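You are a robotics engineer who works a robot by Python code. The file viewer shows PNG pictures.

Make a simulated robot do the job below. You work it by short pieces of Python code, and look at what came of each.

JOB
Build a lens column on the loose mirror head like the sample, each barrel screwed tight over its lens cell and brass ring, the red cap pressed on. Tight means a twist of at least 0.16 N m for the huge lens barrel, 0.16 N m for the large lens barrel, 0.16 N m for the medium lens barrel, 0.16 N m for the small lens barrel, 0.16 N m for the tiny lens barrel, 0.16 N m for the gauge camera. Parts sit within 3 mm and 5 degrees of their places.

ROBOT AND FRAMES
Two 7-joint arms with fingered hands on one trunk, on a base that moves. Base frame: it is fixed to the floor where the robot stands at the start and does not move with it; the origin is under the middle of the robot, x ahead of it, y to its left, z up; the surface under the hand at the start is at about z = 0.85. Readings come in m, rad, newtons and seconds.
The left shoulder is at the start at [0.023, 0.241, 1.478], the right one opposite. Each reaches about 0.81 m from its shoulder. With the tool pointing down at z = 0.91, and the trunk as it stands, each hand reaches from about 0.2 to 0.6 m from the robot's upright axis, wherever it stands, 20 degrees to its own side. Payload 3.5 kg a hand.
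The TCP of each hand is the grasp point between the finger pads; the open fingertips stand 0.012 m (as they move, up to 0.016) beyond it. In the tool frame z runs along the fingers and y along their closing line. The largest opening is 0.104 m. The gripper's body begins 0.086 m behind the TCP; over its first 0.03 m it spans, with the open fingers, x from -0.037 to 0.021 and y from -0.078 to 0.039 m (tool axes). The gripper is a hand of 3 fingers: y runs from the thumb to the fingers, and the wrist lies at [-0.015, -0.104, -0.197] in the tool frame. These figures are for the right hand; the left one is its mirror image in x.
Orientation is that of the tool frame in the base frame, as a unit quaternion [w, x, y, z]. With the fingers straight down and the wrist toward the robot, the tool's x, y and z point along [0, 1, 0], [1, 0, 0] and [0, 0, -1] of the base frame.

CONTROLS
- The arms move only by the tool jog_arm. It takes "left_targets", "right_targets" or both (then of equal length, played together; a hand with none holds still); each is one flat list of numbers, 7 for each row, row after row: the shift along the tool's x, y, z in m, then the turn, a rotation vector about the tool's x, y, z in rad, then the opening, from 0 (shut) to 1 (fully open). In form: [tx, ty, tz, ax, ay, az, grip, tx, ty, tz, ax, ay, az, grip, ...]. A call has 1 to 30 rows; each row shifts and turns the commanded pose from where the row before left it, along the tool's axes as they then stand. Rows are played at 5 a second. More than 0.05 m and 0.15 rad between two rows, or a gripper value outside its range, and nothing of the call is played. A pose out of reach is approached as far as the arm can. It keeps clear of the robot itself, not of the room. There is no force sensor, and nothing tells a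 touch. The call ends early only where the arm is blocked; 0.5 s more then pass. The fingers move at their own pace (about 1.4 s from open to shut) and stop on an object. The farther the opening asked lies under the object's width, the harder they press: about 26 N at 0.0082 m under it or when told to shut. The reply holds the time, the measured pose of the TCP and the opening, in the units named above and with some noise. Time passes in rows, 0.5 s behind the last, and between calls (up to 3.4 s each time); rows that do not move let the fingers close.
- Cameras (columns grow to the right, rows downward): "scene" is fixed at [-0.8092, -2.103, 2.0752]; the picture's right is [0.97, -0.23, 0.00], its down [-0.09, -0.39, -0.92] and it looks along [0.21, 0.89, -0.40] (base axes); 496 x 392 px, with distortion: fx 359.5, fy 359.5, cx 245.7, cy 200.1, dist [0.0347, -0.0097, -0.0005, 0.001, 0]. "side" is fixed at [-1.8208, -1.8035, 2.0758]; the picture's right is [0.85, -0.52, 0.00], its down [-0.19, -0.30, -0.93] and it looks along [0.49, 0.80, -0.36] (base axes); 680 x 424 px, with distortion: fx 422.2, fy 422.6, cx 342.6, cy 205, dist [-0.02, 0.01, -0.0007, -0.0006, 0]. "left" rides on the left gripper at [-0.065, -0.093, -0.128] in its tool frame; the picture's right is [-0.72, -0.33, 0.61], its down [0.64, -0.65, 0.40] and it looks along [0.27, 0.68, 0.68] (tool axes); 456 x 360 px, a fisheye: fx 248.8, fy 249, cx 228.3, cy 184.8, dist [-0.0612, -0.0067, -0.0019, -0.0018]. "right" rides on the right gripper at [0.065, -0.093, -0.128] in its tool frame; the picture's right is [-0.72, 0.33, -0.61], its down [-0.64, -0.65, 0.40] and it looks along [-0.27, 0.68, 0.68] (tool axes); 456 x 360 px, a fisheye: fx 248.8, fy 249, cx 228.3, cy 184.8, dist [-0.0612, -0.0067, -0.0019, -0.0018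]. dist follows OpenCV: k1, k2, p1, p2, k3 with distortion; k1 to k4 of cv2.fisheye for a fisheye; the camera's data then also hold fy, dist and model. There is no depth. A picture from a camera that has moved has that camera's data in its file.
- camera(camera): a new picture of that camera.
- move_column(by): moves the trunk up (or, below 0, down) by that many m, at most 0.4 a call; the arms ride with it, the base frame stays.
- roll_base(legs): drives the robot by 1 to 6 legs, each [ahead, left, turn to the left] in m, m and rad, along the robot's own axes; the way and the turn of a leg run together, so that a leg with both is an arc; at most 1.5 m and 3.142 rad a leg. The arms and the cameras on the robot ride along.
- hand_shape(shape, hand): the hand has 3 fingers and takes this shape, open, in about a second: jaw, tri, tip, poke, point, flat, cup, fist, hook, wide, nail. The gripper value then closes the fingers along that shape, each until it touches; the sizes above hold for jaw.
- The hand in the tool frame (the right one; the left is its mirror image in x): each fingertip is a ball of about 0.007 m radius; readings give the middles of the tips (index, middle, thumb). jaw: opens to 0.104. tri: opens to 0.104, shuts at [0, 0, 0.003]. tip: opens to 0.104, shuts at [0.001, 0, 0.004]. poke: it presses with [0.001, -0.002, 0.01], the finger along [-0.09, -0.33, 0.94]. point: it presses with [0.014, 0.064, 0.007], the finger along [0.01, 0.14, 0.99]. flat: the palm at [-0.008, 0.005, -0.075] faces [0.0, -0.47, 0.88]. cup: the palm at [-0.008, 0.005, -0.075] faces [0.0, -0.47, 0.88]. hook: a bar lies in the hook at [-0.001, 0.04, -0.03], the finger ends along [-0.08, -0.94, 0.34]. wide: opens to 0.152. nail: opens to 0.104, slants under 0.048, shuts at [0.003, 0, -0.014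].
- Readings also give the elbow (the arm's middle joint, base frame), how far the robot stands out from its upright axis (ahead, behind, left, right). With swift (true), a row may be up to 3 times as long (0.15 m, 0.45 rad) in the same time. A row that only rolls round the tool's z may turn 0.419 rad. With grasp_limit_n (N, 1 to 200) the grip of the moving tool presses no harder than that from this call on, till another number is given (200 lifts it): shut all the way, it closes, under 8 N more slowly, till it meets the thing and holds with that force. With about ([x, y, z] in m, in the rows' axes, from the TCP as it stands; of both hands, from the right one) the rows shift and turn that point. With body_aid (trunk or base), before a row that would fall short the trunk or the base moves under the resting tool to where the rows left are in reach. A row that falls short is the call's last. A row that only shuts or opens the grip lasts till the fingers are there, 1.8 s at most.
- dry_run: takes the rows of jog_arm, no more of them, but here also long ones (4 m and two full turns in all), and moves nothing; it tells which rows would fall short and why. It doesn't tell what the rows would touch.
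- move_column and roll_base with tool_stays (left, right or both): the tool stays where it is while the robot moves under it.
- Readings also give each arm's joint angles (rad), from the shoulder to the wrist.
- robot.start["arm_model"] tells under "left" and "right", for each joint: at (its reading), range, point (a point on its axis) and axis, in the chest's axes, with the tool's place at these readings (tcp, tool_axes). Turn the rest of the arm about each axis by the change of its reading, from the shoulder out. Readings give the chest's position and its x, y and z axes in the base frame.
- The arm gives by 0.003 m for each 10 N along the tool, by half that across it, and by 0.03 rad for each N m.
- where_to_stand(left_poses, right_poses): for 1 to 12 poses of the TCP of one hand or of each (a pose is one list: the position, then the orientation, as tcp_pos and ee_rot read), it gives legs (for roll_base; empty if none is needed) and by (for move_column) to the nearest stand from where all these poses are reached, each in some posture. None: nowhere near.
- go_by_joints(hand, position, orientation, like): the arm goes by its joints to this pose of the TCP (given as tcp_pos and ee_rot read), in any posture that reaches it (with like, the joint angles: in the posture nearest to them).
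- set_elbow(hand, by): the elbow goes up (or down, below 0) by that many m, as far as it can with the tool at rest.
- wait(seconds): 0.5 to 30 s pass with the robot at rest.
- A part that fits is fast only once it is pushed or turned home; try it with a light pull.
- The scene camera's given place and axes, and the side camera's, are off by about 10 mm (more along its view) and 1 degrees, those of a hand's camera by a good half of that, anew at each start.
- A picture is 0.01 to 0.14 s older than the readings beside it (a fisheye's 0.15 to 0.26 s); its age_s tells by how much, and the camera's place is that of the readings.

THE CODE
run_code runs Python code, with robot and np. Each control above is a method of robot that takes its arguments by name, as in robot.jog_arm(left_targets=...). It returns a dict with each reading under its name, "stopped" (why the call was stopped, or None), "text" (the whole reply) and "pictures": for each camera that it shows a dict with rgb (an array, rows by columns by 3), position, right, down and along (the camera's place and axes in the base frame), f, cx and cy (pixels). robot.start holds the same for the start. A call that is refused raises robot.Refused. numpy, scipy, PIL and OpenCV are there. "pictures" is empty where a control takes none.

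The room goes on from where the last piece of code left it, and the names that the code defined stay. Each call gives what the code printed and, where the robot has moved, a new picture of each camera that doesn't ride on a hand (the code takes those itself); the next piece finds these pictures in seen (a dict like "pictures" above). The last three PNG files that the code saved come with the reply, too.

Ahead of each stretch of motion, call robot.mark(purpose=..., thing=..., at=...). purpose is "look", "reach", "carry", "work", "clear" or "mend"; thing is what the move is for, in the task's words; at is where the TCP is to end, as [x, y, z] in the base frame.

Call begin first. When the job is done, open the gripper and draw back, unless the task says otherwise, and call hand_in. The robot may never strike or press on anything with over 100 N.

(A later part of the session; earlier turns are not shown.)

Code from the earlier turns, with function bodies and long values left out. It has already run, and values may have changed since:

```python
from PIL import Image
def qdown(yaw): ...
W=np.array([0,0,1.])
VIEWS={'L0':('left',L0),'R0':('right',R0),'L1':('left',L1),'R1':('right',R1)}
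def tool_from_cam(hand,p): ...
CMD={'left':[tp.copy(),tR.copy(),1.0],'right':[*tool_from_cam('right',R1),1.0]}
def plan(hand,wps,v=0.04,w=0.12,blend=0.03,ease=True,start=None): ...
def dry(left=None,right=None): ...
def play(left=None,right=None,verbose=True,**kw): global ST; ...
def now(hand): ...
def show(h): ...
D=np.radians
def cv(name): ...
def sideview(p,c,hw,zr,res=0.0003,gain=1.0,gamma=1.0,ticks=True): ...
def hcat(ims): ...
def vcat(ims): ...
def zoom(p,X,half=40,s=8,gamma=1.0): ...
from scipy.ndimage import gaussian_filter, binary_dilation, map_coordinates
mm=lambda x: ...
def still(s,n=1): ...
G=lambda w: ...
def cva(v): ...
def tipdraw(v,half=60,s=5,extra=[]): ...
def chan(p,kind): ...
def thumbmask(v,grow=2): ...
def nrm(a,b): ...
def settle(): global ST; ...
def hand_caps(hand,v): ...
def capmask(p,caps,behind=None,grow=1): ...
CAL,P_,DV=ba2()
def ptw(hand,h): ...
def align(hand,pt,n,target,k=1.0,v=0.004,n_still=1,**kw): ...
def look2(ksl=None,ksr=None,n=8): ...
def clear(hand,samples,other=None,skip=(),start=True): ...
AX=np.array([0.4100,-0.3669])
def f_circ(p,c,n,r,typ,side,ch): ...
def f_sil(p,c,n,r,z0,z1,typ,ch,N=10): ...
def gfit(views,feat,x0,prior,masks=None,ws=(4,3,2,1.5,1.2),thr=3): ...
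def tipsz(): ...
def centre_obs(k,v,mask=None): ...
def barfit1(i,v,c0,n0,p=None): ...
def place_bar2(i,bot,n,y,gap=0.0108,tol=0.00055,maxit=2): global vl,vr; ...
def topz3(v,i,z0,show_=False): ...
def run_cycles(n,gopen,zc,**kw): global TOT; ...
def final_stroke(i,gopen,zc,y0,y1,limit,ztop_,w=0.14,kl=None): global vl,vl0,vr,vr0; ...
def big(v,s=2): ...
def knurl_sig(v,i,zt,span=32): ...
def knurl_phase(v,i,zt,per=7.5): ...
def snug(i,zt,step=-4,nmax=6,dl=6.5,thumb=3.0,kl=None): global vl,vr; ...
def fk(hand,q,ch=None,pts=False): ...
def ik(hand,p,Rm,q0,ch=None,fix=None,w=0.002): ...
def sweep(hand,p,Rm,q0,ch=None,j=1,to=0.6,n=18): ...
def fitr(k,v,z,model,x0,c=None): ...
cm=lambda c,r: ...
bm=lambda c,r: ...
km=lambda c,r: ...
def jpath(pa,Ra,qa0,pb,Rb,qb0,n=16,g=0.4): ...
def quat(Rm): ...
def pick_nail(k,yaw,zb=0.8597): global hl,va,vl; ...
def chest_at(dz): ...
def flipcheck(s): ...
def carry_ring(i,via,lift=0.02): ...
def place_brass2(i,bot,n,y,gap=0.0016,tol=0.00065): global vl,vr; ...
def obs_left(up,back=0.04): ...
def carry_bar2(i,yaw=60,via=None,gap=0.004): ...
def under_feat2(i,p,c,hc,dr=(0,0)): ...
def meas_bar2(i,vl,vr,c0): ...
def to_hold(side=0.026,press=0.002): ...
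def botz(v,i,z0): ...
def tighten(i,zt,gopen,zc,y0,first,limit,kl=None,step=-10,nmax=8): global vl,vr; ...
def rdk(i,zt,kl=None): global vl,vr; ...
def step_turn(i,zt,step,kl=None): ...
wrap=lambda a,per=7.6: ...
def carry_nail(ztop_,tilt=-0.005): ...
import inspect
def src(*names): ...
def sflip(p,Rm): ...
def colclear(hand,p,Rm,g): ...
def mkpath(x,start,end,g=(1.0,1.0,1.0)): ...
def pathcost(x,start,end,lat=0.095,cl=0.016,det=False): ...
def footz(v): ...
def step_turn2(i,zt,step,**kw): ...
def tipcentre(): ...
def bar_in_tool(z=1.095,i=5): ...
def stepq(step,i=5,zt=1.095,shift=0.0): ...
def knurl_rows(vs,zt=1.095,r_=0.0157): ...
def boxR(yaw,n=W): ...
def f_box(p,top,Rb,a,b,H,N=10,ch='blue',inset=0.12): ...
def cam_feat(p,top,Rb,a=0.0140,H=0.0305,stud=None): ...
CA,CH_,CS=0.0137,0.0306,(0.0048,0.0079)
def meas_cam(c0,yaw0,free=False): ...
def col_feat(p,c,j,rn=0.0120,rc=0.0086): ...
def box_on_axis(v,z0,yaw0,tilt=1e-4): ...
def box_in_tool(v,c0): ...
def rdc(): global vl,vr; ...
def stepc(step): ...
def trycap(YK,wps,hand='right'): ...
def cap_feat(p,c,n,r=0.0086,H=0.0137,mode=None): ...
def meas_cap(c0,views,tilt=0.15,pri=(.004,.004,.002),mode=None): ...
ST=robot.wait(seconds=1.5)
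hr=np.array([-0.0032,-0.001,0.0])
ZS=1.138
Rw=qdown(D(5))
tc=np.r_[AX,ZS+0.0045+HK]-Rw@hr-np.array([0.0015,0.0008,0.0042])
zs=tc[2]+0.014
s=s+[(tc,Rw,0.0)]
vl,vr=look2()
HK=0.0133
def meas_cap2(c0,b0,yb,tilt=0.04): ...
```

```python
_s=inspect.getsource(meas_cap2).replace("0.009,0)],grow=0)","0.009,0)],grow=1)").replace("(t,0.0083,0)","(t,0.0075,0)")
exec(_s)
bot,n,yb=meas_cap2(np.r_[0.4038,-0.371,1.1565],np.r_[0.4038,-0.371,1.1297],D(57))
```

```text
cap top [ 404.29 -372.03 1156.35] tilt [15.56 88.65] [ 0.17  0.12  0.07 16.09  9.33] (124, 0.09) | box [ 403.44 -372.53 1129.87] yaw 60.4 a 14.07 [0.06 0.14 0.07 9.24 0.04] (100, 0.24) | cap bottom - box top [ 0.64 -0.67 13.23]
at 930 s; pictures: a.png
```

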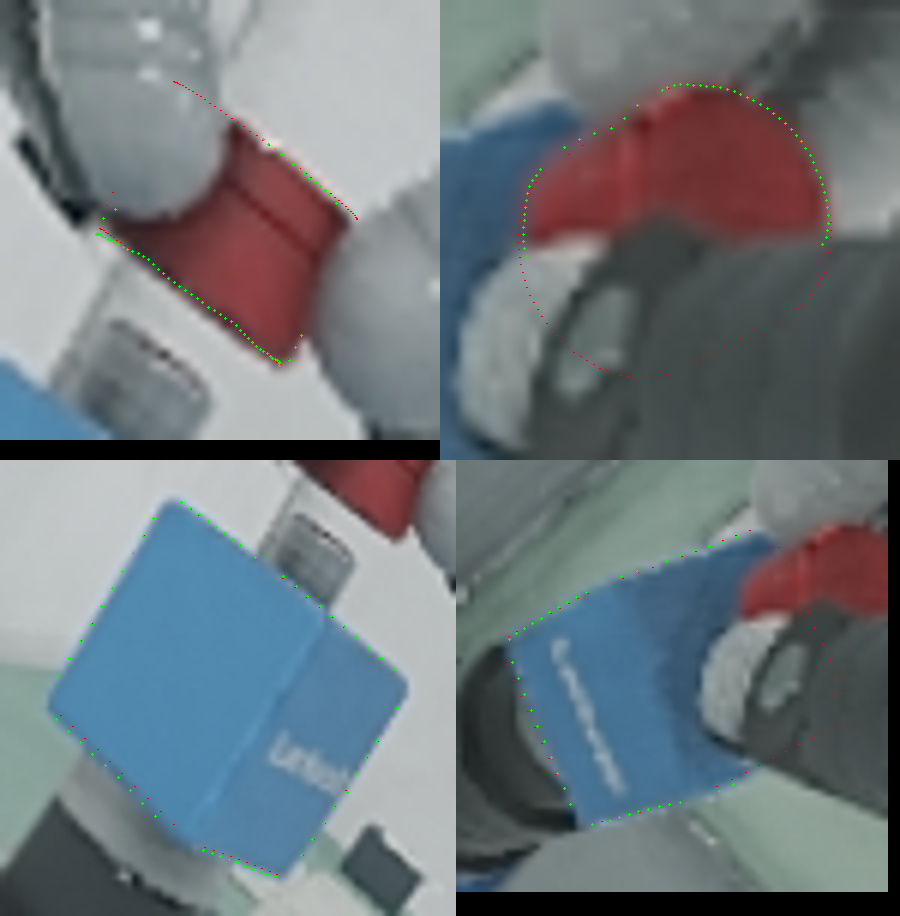

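```python
align('right',bot-[0.0002,0,0],n,yb[:3]+[0,0,0.0082+0.0022],k=0.8); settle(); show('right')
vl,vr=look2(); bot,n,yb=meas_cap2(yb[:3]+[0,0,0.0104+HK],yb[:3],yb[3])
hcat([Image.open('a.png'),sideview(cv(vl),yb[:2],0.025,(1.12,1.165),0.0001,gamma=.6)]).save('a.png')
```

```text
right t 931.9 pos [ 0.4035 -0.3684  1.1533] meas-cmd mm [2.  0.4 4.8] rot mrad [-2.7 -2.3  1.5] w 0.0097 q [ 1.84  0.12 -1.68  2.    1.14 -1.03  1.22]
cap top [ 402.75 -371.01 1153.88] tilt [-30.11  98.7 ] [ 0.17  0.12  0.07 18.42  9.06] (123, 0.13) | box [ 403.4  -372.35 1129.76] yaw 61.2 a 14.11 [0.05 0.14 0.08 9.7  0.03] (99, 0.23) | cap bottom - box top [-0.25  0.04 10.89]
at 932 s; pictures: scene, side, a.png
```

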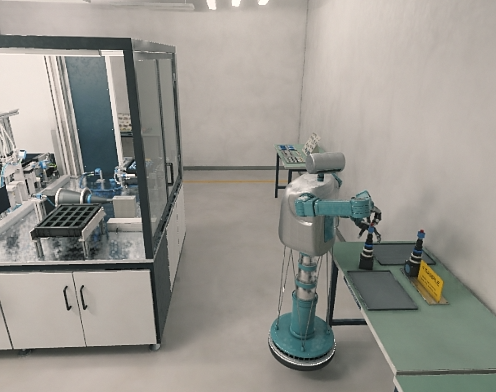

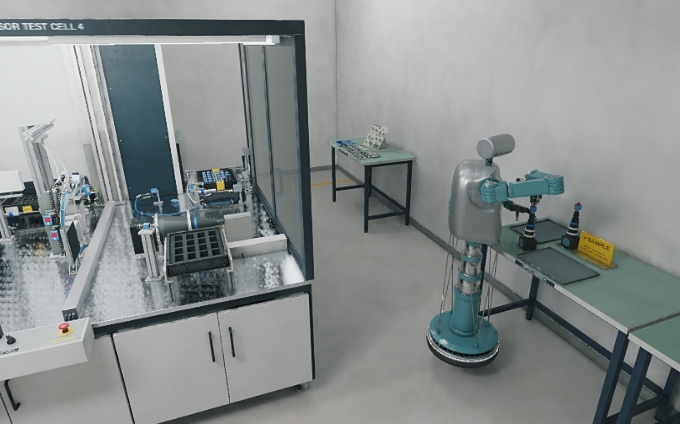

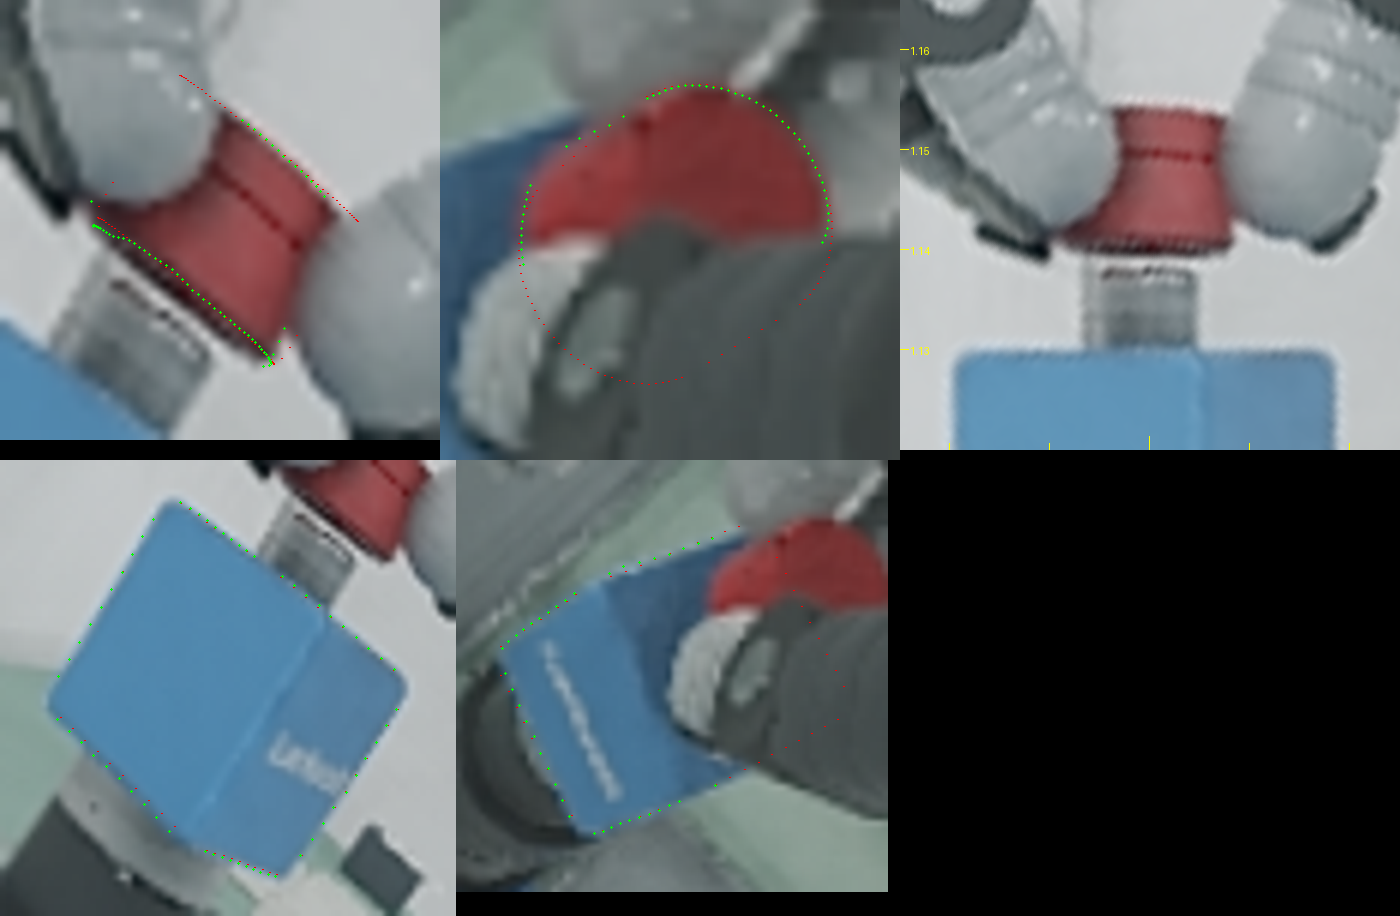

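```python
exec(_s.replace("'far_dn' if (p['position'][2]<x[2]-HK) else 'near_dn'","'near_dn'"))
bot,n,yb=meas_cap2(yb[:3]+[0,0,0.0104+HK],yb[:3],yb[3])
p=cv(vl); x,sd,q,im=gfit([p],lambda x,j,p:[f_sil(p,np.r_[x[0],yb[1],1.138],W,x[1],-0.006,-0.0015,1,'lum',6)],[yb[0],0.0049],[.002,.0003],ws=(2,1.5,1.2)); print('stud x',mm(x),q)
```

```text
cap top [ 404.45 -373.17 1152.55] tilt [  28.02 -134.59] [ 0.3   0.3   0.23 19.08 26.76] (123, 0.16) | box [ 403.4  -372.36 1129.76] yaw 61.2 a 14.11 [0.05 0.14 0.08 9.56 0.03] (99, 0.23) | cap bottom - box top [0.68 0.96 9.62]
stud x [403.35   4.7 ] (12, 0.05)
at 932 s; pictures: a.png
```

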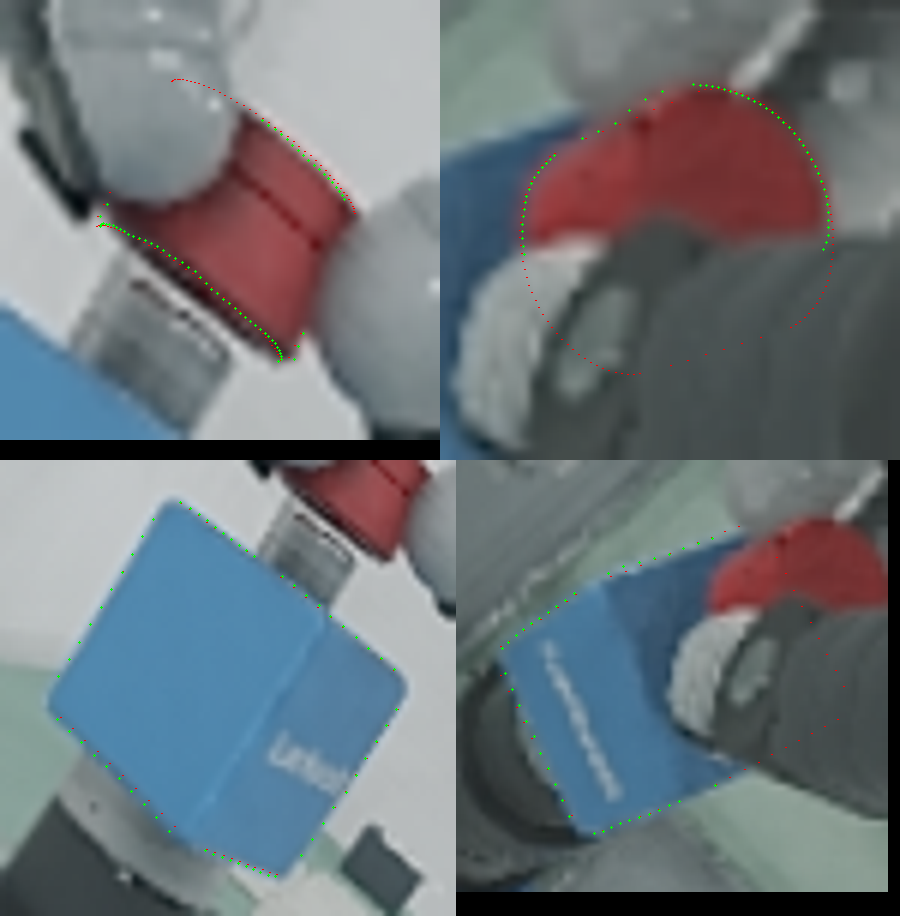

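```python
robot.mark(purpose='work',thing='red cap, press it onto the gauge camera',at=[float(AX[0]),float(AX[1]),1.143])
p,Rm,g=CMD['right']; a=p+[-0.0003,-0.0004,-0.0006]; b=np.r_[a[:2],p[2]-0.0062]
play(right=still([(a,Rm,g)]+plan('right',[(b,None,None)],v=0.0015,ease=False,start=(a,Rm,g)),1),verbose=False); settle(); show('right')
v0=vl; vl,vr=look2()
hcat([sideview(cv(v),yb[:2],0.025,(1.115,1.165),0.0001,gamma=.6) for v in (v0,vl)]+[zoom(cv(vr),np.r_[AX,1.14],40,6,gamma=.7)]).save('a.png')
```

```text
right t 933.6 pos [ 0.4032 -0.3683  1.146 ] meas-cmd mm [2.1 0.9 3.7] rot mrad [-1.3 -4.1  1.3] w 0.0093 q [ 1.83  0.12 -1.7   2.    1.12 -1.03  1.22]
at 934 s; pictures: scene, side, a.png
```

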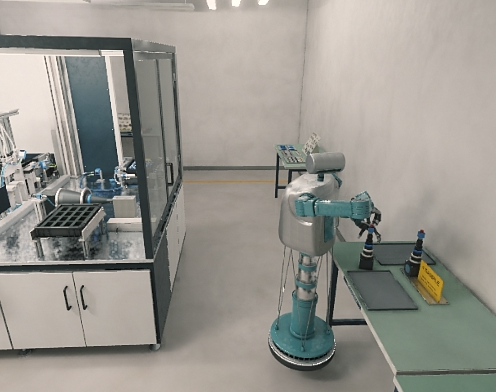

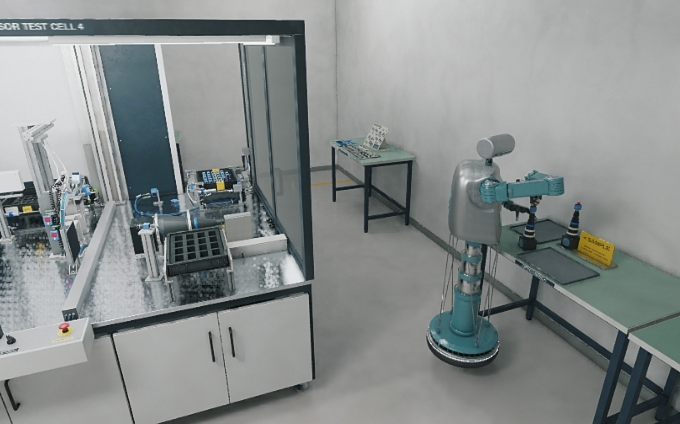

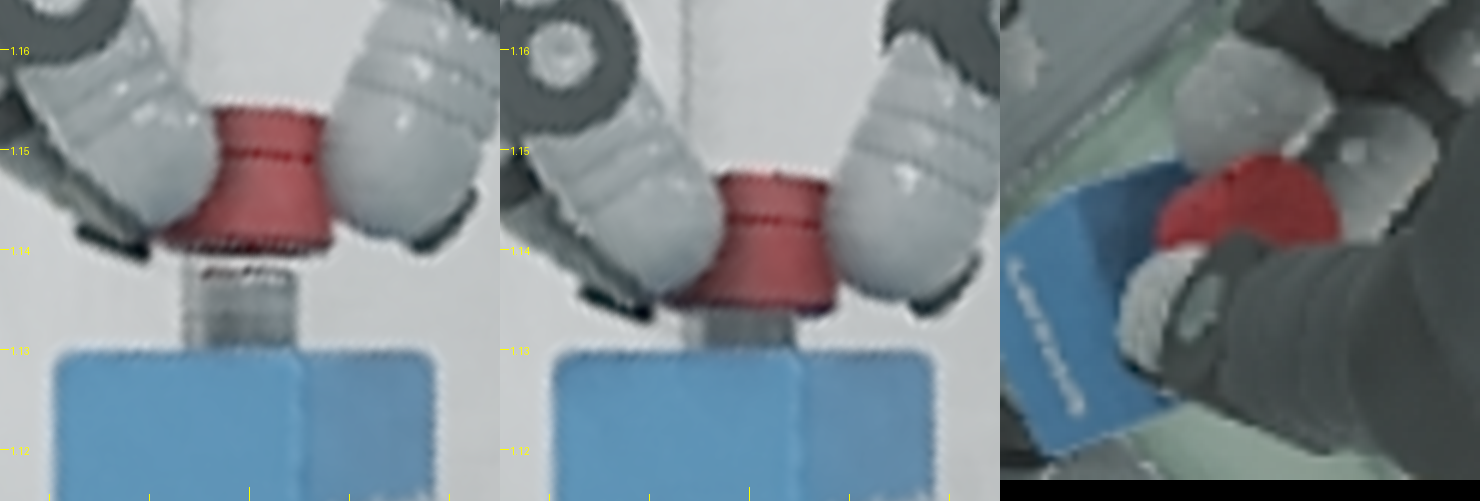

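```python
p,Rm,g=CMD['right']; b=p-[0,0,0.003]
play(right=still(plan('right',[(b,None,None)],v=0.001,ease=False),1),verbose=False,grasp_limit_n=14); settle(); show('right'); print(ST['right_fingertips'])
v0=vl; vl,vr=look2()
hcat([sideview(cv(v),yb[:2],0.025,(1.115,1.165),0.0001,gamma=.6) for v in (v0,vl)]+[zoom(cv(vr),np.r_[AX,1.14],40,6,gamma=.7)]).save('a.png')
```

```text
right t 935.1 pos [ 0.4032 -0.3689  1.1431] meas-cmd mm [2.  0.3 3.7] rot mrad [-3.2 -0.7  1.9] w 0.0077 q [ 1.83  0.12 -1.7   2.    1.11 -1.03  1.23]
[[0.0065, 0.0093, 0.0035], [-0.0117, 0.0111, 0.0038], [0.0008, -0.0139, 0.0033]]
at 935 s; pictures: scene, side, a.png
```

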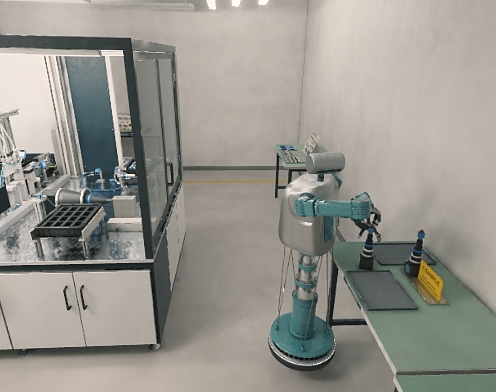

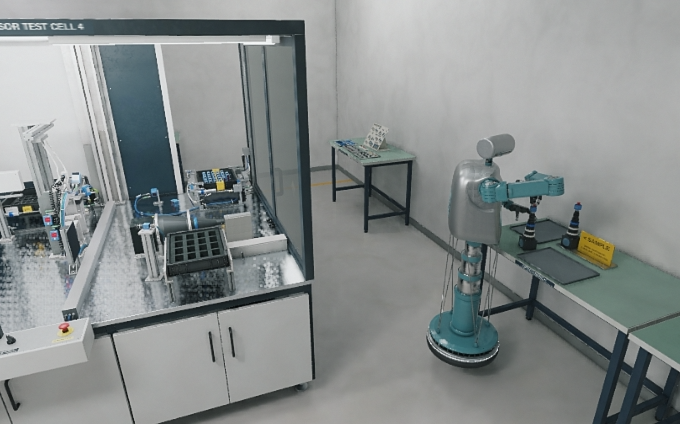

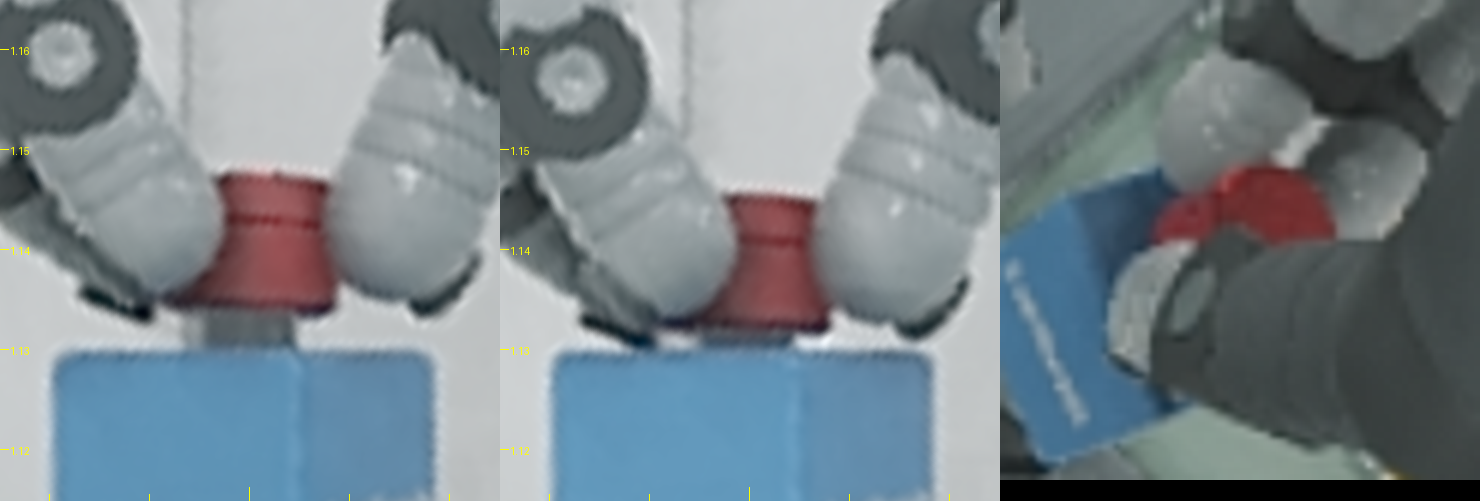

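```python
p,Rm,g=CMD['right']; pm,Rmm=now('right'); o=pm-p
CAPC=pm+Rmm@np.array([-0.003,-0.001,0.004]); print('cap by hand',mm(CAPC),'box',mm(yb[:3]))
cxy=0.5*(CAPC[:2]+yb[:2]); Rp=qdown(D(5)); pp=np.r_[cxy,1.1455+0.012]-Rp@[0.001,-0.002,0.010]-o
robot.mark(purpose='reach',thing='red cap, to press it home',at=[float(v) for v in pp+o-[0,0,0.014]])
g=G(0.026)
play(right=[(p,Rm,g)]+plan('right',[(p+[0,0,0.015],None,g),(pp,Rp,g)],v=0.012,blend=0.005,start=(p,Rm,g)))
ST=robot.hand_shape(shape='poke',hand='right'); CMD['right'][2]=1.0; print(ST['right_fingertips'],ST['right_width']); show('right')
v0=vl; vl,vr=look2()
hcat([sideview(cv(vl),yb[:2],0.03,(1.115,1.185),0.00013,gamma=.6),zoom(cv(vr),np.r_[AX,1.15],45,6,gamma=.7)]).save('a.png')
```

```text
cap by hand [ 402.52 -371.75 1138.86] box [ 403.4  -372.36 1129.76]
right t 937.4 pos [ 0.4049 -0.3737  1.1688] meas-cmd mm [ 1.9 -0.6  5. ] rot mrad [ 4.2 -0.4  2. ] w 0.0252 q [ 1.9   0.09 -1.66  1.97  1.21 -1.09  1.17]
[[0.0015, 0.0038, 0.0039], [-0.0085, -0.004, -0.0447], [0.0103, 0.0011, -0.0381]] 0.0001
right t 939.0 pos [ 0.4049 -0.3734  1.1688] meas-cmd mm [ 1.9 -0.3  5. ] rot mrad [ 3.9 -1.1  2.4] w 0.0001 q [ 1.9   0.09 -1.66  1.97  1.2  -1.09  1.17]
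at 939 s; pictures: scene, side, a.png
```

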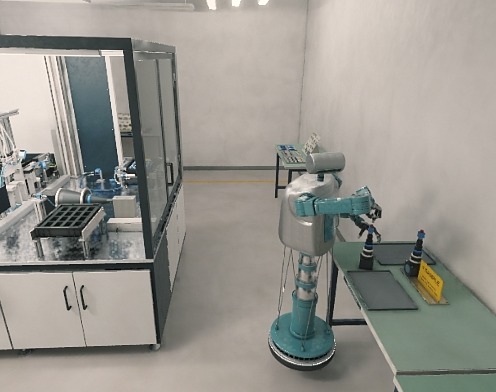

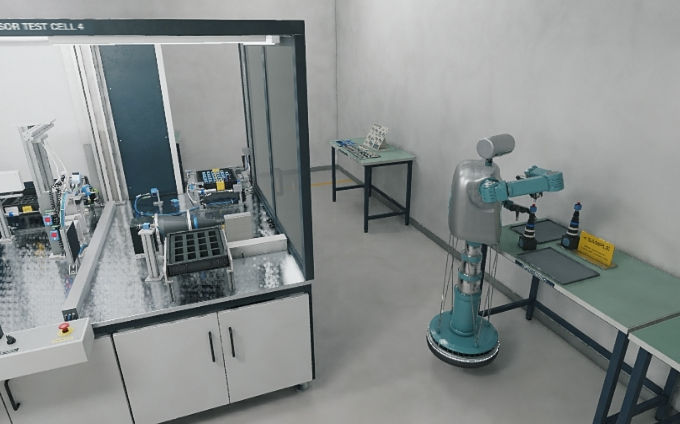

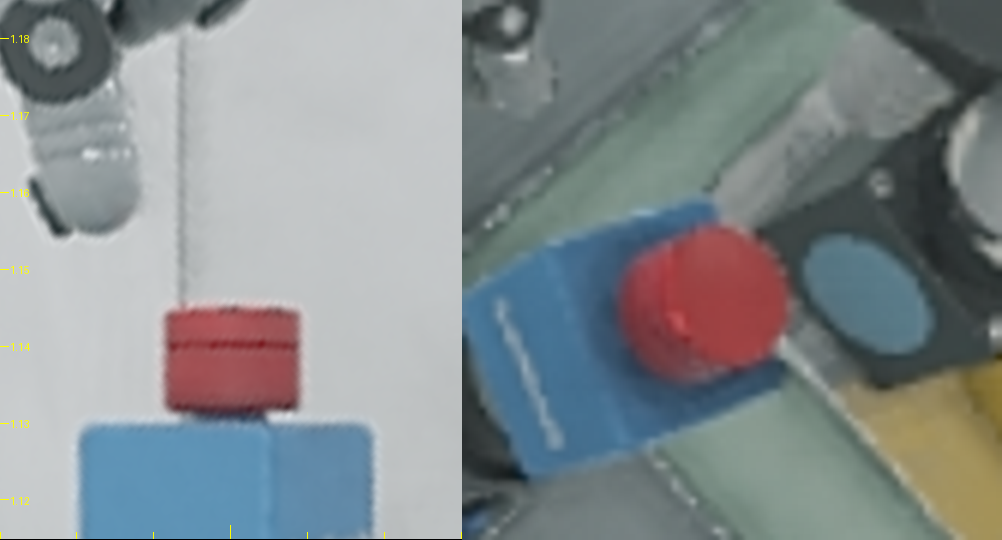

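```python
settle(); vl,vr=look2(); print(ST['right_fingertips']); show('right'); VGAP=vl
p_,R_=now('right'); print('index ball',mm(p_+R_@np.array(ST['right_fingertips'][0])))
ps=[cv(vl),cv(vr)]
x,sd,q,i1=gfit(ps,lambda x,j,p:([f_sil(p,x[:3],W,0.0087,-0.012,-0.001,-1,'cap',8),f_circ(p,x[:3],W,0.0084,-1,'near_up','cap')] if j==0 else cap_feat(p,x[:3],W,0.0087,HK,'far')),[*yb[:2],1.145],[.003,.003,.003],ws=(4,3,2,1.5,1.2),thr=1.5); print('cap',mm(x),q); XK=x.copy()
hcat([sideview(cv(vl),XK[:2],0.03,(1.115,1.185),0.00013,gamma=.6),tipdraw(vr,45,6)]).save('a.png')
```

```text
[[0.0012, 0.0004, 0.0028], [-0.0098, -0.0037, -0.0476], [0.0071, -0.0034, -0.0404]]
right t 939.5 pos [ 0.4049 -0.3735  1.1688] meas-cmd mm [ 1.9 -0.3  5. ] rot mrad [ 3.8 -0.8  2. ] w 0.0001 q [ 1.9   0.09 -1.66  1.97  1.2  -1.09  1.17]
index ball [ 405.22 -372.23 1165.97]
cap [ 403.28 -373.38 1144.6 ] (162, 0.14)
at 939 s; pictures: scene, side, a.png
```

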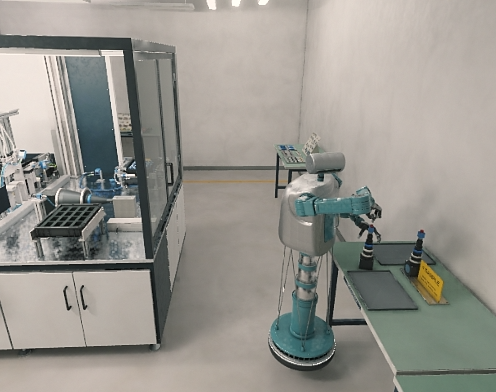

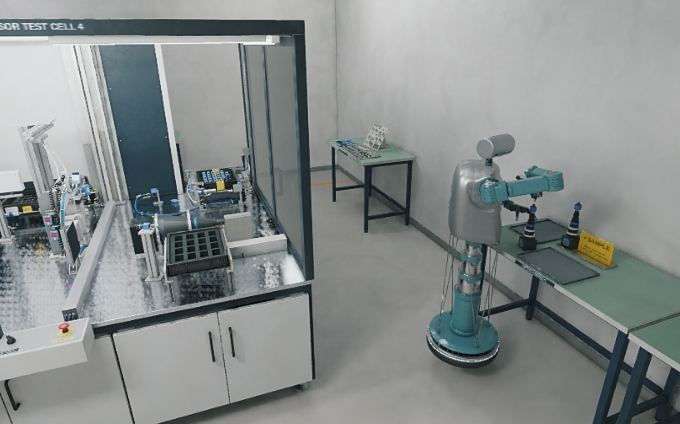

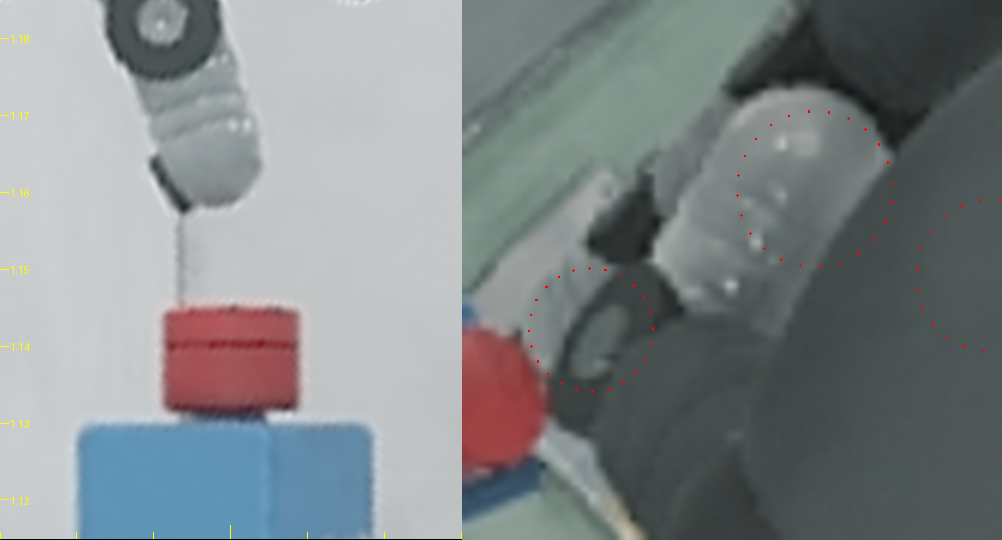

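```python
p,Rm,g=CMD['right']; t_=p+[-0.0034,-0.0004,-0.0120]; b=t_-[0,0,0.0057]
robot.mark(purpose='work',thing='red cap, press it home',at=[float(v) for v in b+[0.002,0,0.005]])
s=plan('right',[(t_+[0,0,0.004],None,None)],v=0.005,ease=False); s+=[(t_+[0,0,0.001],Rm,g)]; s+=plan('right',[(b,None,None)],v=0.0017,ease=False,start=s[-1])
play(right=still(s,1)); print(ST['right_fingertips'])
vl,vr=look2()
hcat([sideview(cv(v),XK[:2],0.025,(1.115,1.17),0.0001,gamma=.6) for v in (VGAP,vl)]).save('a.png')
```

```text
right t 941.6 pos [ 0.4034 -0.3711  1.155 ] meas-cmd mm [3.8 2.4 8.9] rot mrad [ 7.3 -7.   3.2] w 0.0001 q [ 1.9   0.1  -1.69  2.    1.17 -1.06  1.21]
[[0.0013, -0.0013, 0.0027], [-0.0098, -0.0037, -0.0476], [0.006, -0.0028, -0.0412]]
at 942 s; pictures: scene, side, a.png
```

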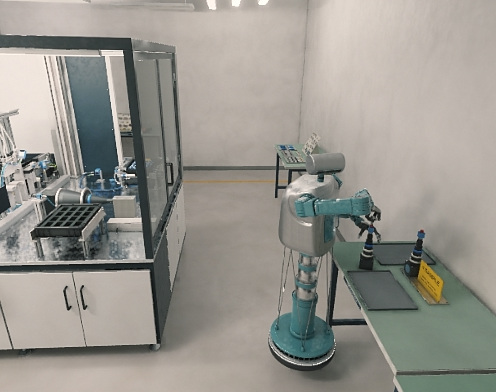

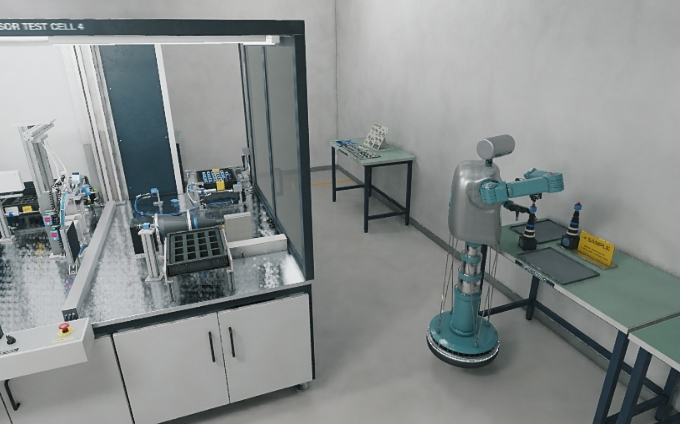

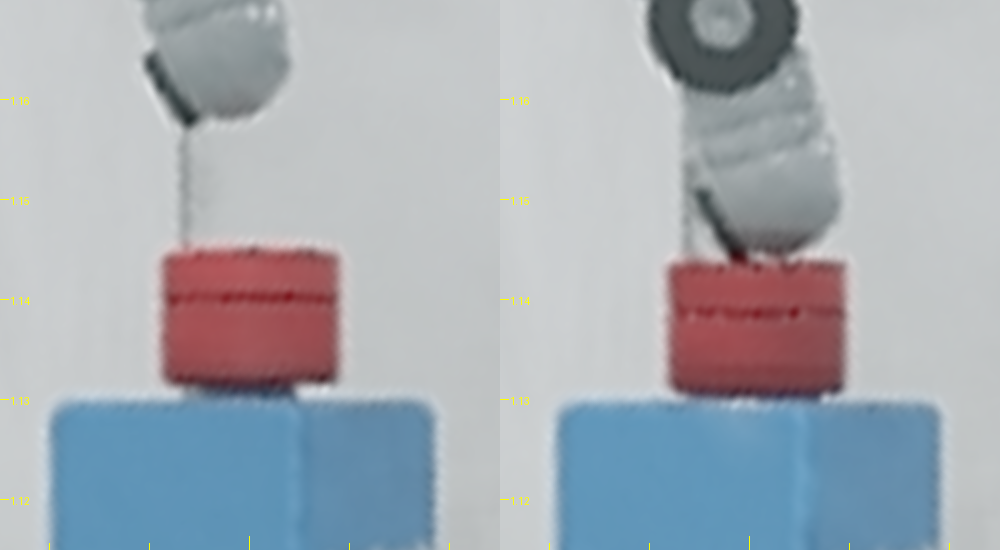

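```python
V1=vl; p,Rm,g=CMD['right']; b=p+[-0.0004,-0.0010,-0.0032]
play(right=still(plan('right',[(b,None,None)],v=0.0012,ease=False),1)); print(ST['right_fingertips'])
vl,vr=look2()
def capgap(v):
    p=cv(v); im=np.asarray(sideview(p,XK[:2],0.025,(1.115,1.17),0.0001,gamma=1.0)).astype(float); z=1.17-np.arange(im.shape[0])*0.0001
    red=im[...,0]-(im[...,1]+im[...,2])/2; blue=im[...,2]-im[...,0]
    cols=np.where(red[320]>25)[0]; c0,c1=cols[0],cols[-1]
    def edge(sig,lo,hi):
        g=np.gradient(gaussian_filter(sig,4)); m=(z>lo)&(z<hi); k=np.argmax(np.abs(g)*m); return z[k]*1e3
    top=edge(red[:,c0+8:c0+35].mean(1),1.141,1.149); bt=0.5*(edge(blue[:,c0-70:c0-25].mean(1),1.126,1.134)+edge(blue[:,c1+25:c1+60].mean(1),1.126,1.134))
    print(v,'cap top %.2f box top %.2f diff %.2f centre %.1f'%(top,bt,top-bt,(c0+c1)/20-25))
for v in (VGAP,V1,vl): capgap(v)
hcat([sideview(cv(v),XK[:2],0.025,(1.115,1.17),0.0001,gamma=.6) for v in (VGAP,V1,vl)]).save('a.png')
```

```text
right t 943.0 pos [ 0.4023 -0.3733  1.1546] meas-cmd mm [ 3.1  1.3 11.7] rot mrad [ 8.2 -9.8  3.5] w 0.0001 q [ 1.89  0.1  -1.69  2.    1.16 -1.06  1.21]
[[0.0021, 0.0, 0.0032], [-0.0098, -0.0037, -0.0476], [0.006, -0.0028, -0.0412]]
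L233 cap top 1145.10 box top 1129.95 diff 15.15 centre 0.0
L234 cap top 1144.00 box top 1129.80 diff 14.20 centre 0.6
L235 cap top 1143.10 box top 1129.95 diff 13.15 centre -1.1
at 943 s; pictures: scene, side, a.png
```

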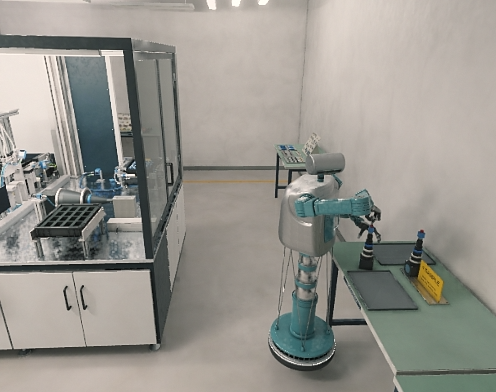

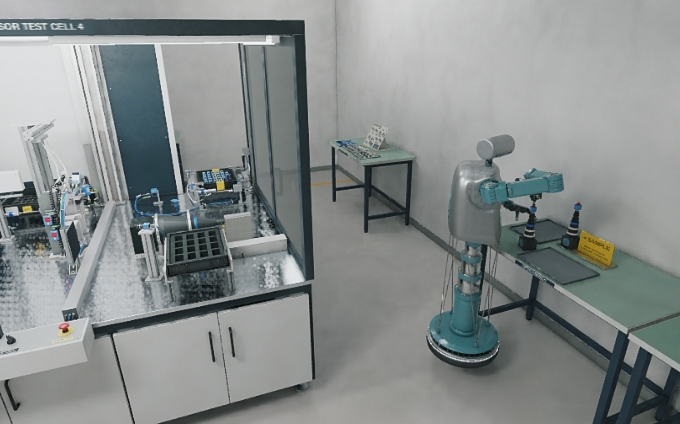

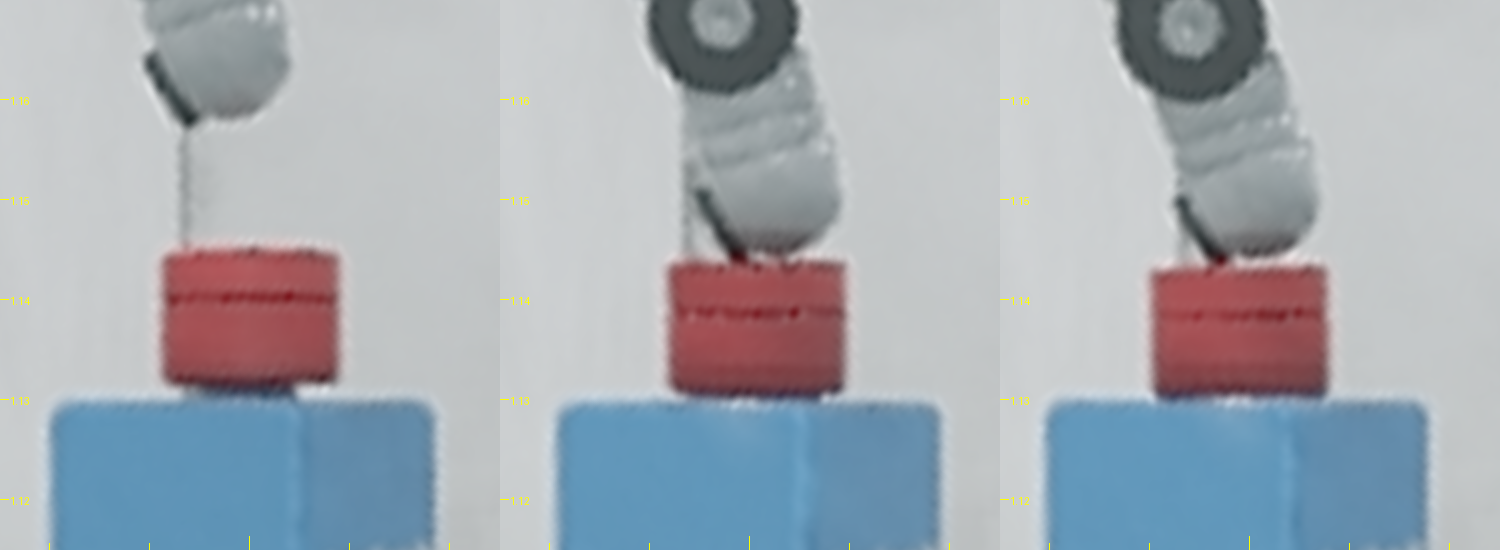

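```python
p,Rm,g=CMD['right']
robot.mark(purpose='reach',thing='red cap, for a light pull',at=[float(XK[0]),float(XK[1]),1.1445])
play(right=[(p+[0.0004,0.001,0.003],Rm,g),(p+[0.0004,0.001,0.007],Rm,g)]+plan('right',[(p+[0.0015,0.003,0.021],None,None)],v=0.008,ease=False,start=(p+[0.0004,0.001,0.007],Rm,g)))
ST=robot.hand_shape(shape='jaw',hand='right'); CMD['right'][2]=1.0; settle(); show('right')
vl,vr=look2(); capgap(vl); VHOME=vl
ps=[cv(vl),cv(vr)]
x,sd,q,i1=gfit(ps,lambda x,j,p:([f_sil(p,x[:3],W,0.0087,-0.012,-0.001,-1,'cap',8),f_circ(p,x[:3],W,0.0084,-1,'near_up','cap')] if j==0 else cap_feat(p,x[:3],W,0.0087,HK,'far')),[*XK[:2],1.143],[.003,.003,.003],masks=[None,thumbmask(vr)],ws=(4,3,2,1.5,1.2),thr=1.5); print('cap',mm(x),q); XK2=x.copy()
tp_,Rt=tool_from_cam('right',VIEWS[vr][1]); print('in tool',mm(Rt.T@(x-tp_)))
hcat([sideview(cv(vl),XK[:2],0.025,(1.115,1.17),0.0001,gamma=.6),i1]).save('a.png')
```

```text
right t 944.3 pos [ 0.4026 -0.372   1.168 ] meas-cmd mm [ 1.9 -0.5  4.1] rot mrad [ 5.4 -1.9  0.6] w 0.0001 q [ 1.92  0.1  -1.66  1.98  1.22 -1.08  1.18]
right t 945.9 pos [ 0.4027 -0.3719  1.168 ] meas-cmd mm [ 2.  -0.4  4.2] rot mrad [ 5.6 -1.7  0.7] w 0.1033 q [ 1.92  0.1  -1.66  1.98  1.22 -1.08  1.18]
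L236 cap top 1143.70 box top 1129.95 diff 13.75 centre -1.2
cap [ 404.26 -372.87 1143.15] (163, 0.15)
in tool [-1.19  1.45 24.9 ]
at 946 s; pictures: scene, side, a.png
```

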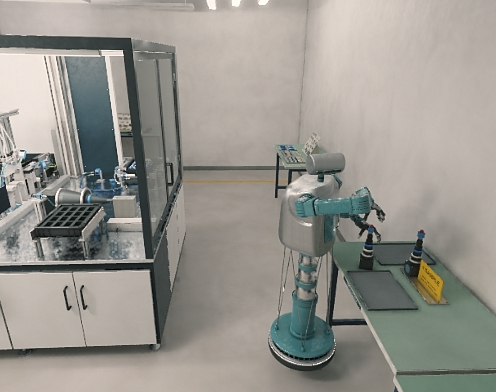

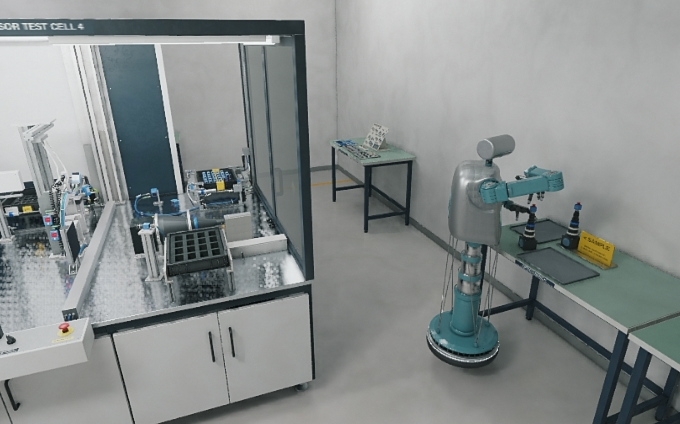

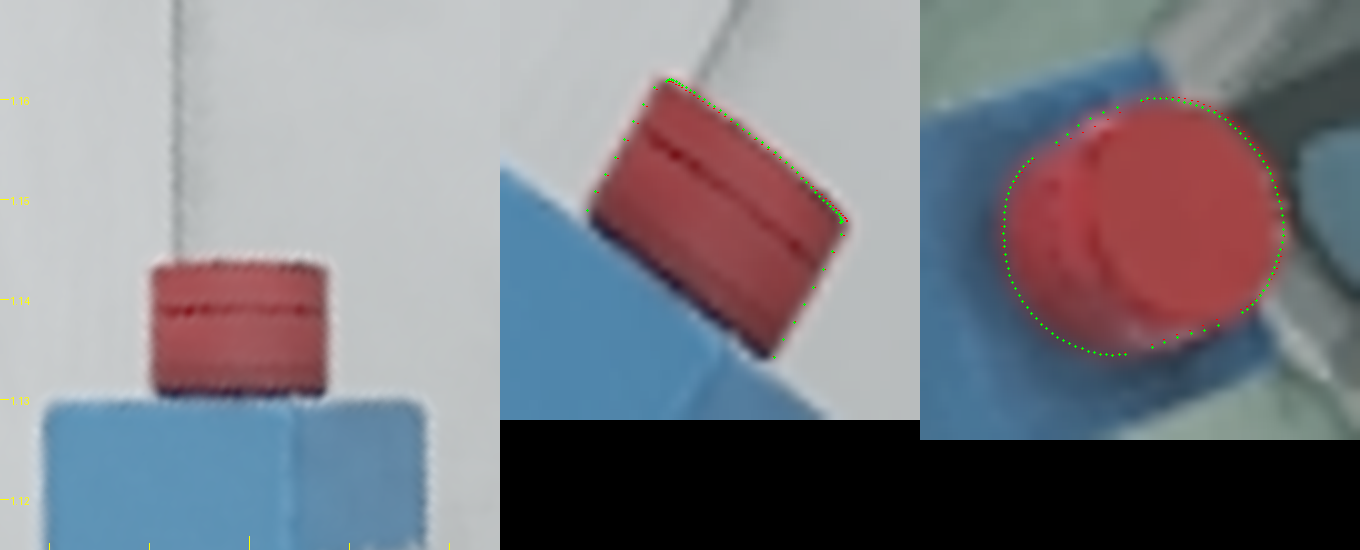

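```python
p,Rm,g=CMD['right']; b=p+Rm@np.array([0.0011,0.0021,0.0])-[0,0,0.0233]; g=G(0.024)
s=plan('right',[(b+[0,0,0.010],None,G(0.05)),(b,None,g)],v=0.004,blend=0.003); play(right=still(s,1))
robot.mark(purpose='work',thing='red cap, light pull',at=[float(XK2[0]),float(XK2[1]),1.147])
play(right=[(b,Rm,0.0)]*2,grasp_limit_n=2); print(ST['right_fingertips']); vl,vr=look2(); VG=vl; 
im0=sideview(cv(vl),XK[:2],0.025,(1.115,1.17),0.0001,gamma=.6); im0.save('a.png')
```

```text
right t 948.0 pos [ 0.4052 -0.3699  1.1445] meas-cmd mm [2.5 0.4 3.9] rot mrad [5.6 0.5 1.6] w 0.0228 q [ 1.87  0.08 -1.7   1.98  1.15 -1.07  1.21]
right t 949.2 pos [ 0.4055 -0.37    1.1446] meas-cmd mm [2.8 0.2 4. ] rot mrad [5.5 0.3 1.3] w 0.0117 q [ 1.87  0.08 -1.7   1.98  1.15 -1.07  1.21]
[[0.0058, 0.0106, 0.0037], [-0.0123, 0.01, 0.0048], [-0.0003, -0.0166, 0.0026]]
at 949 s; pictures: scene, side, a.png
```

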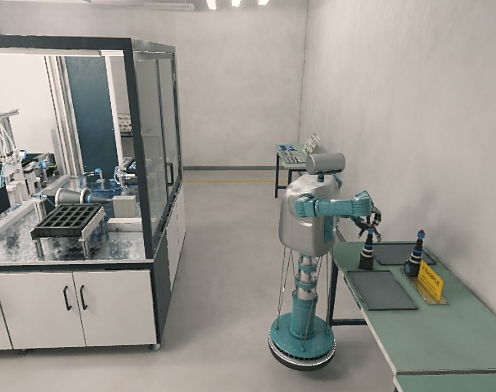

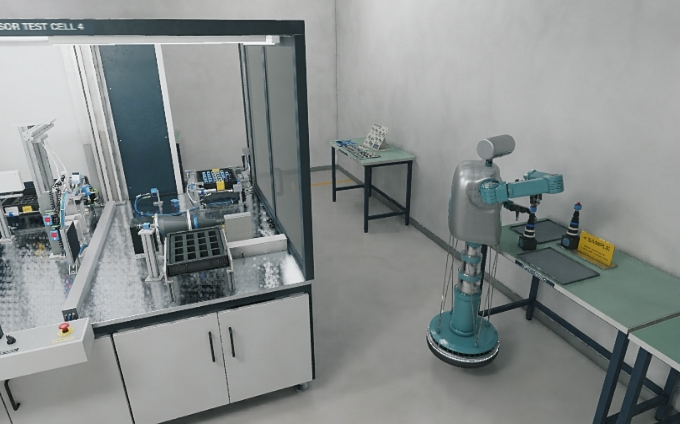

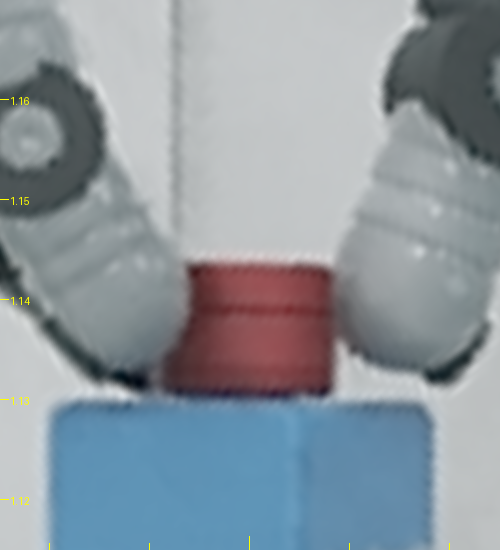

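```python
p,Rm,g=CMD['right']
play(right=still(plan('right',[(p+[0,0,0.0025],None,None)],v=0.001,ease=False),1)); print(ST['right_fingertips'])
vl,vr=look2()
hcat([sideview(cv(v),XK[:2],0.025,(1.115,1.17),0.0001,gamma=.6) for v in (VHOME,VG,vl)]).save('a.png')
```

```text
right t 950.1 pos [ 0.4051 -0.3695  1.1468] meas-cmd mm [2.4 0.7 3.7] rot mrad [5.6 0.6 1.3] w 0.0116 q [ 1.87  0.08 -1.7   1.98  1.15 -1.07  1.21]
[[0.0058, 0.0106, 0.0037], [-0.0123, 0.01, 0.0048], [-0.0003, -0.0166, 0.0026]]
at 950 s; pictures: scene, side, a.png
```

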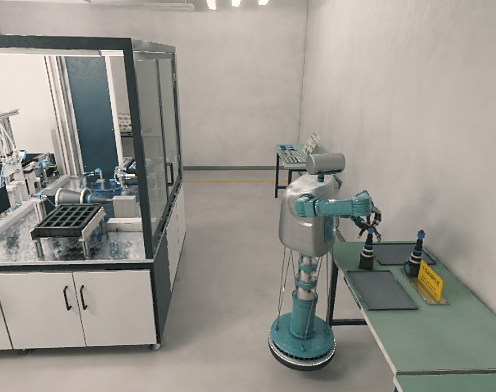

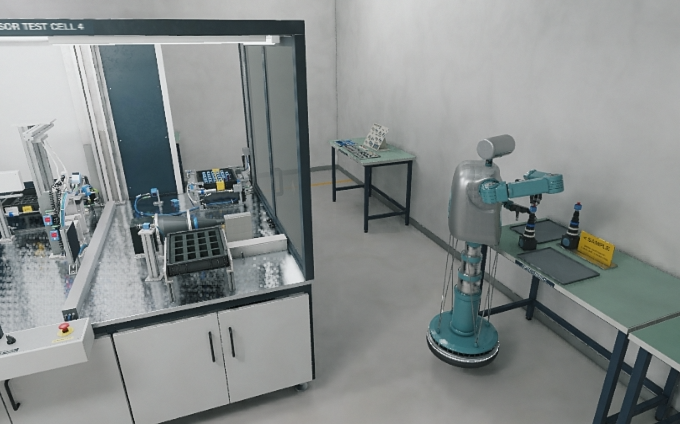

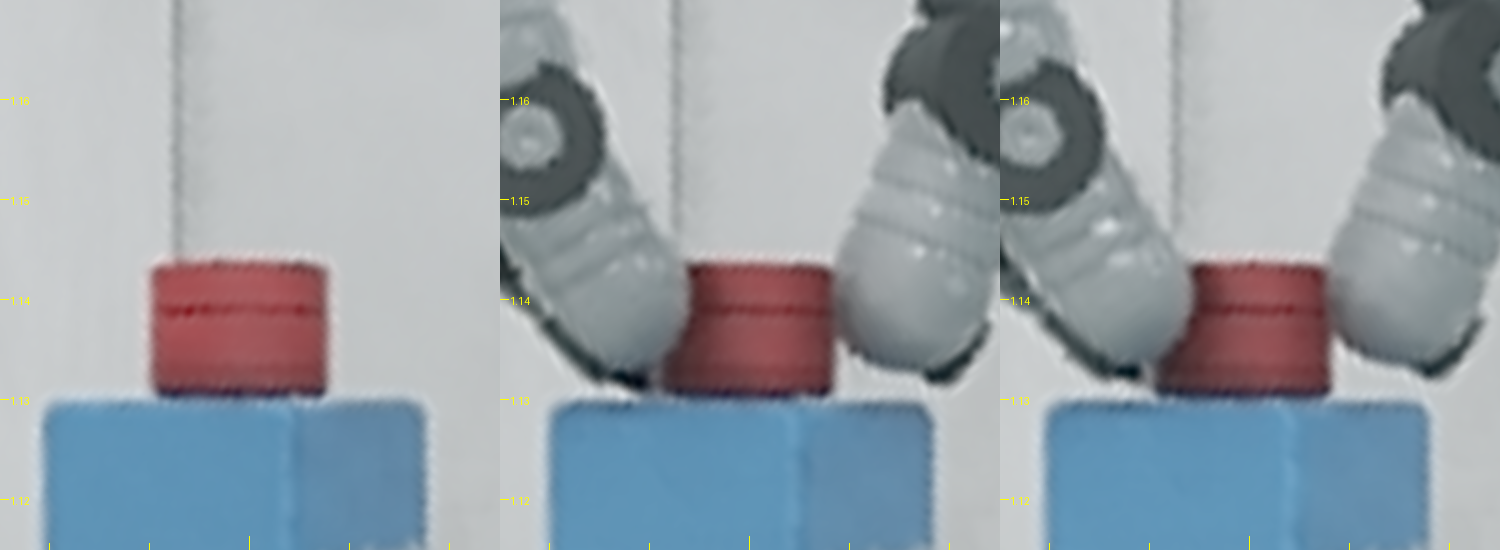

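```python
V1=vl; p,Rm,g=CMD['right']
play(right=still(plan('right',[(p+[0,0,0.002],None,None)],v=0.001,ease=False),1),verbose=False); settle(); show('right'); print(ST['right_fingertips'])
vl,vr=look2()
hcat([sideview(cv(v),XK[:2],0.025,(1.115,1.17),0.0001,gamma=.6) for v in (VG,V1,vl)]).save('a.png')
```

```text
right t 951.3 pos [ 0.4061 -0.3707  1.1494] meas-cmd mm [ 3.4 -0.5  4.3] rot mrad [4.6 0.7 1.3] w 0.0116 q [ 1.88  0.08 -1.7   1.98  1.16 -1.07  1.21]
[[0.0058, 0.0106, 0.0037], [-0.0123, 0.01, 0.0048], [-0.0003, -0.0166, 0.0026]]
at 951 s; pictures: scene, side, a.png
```

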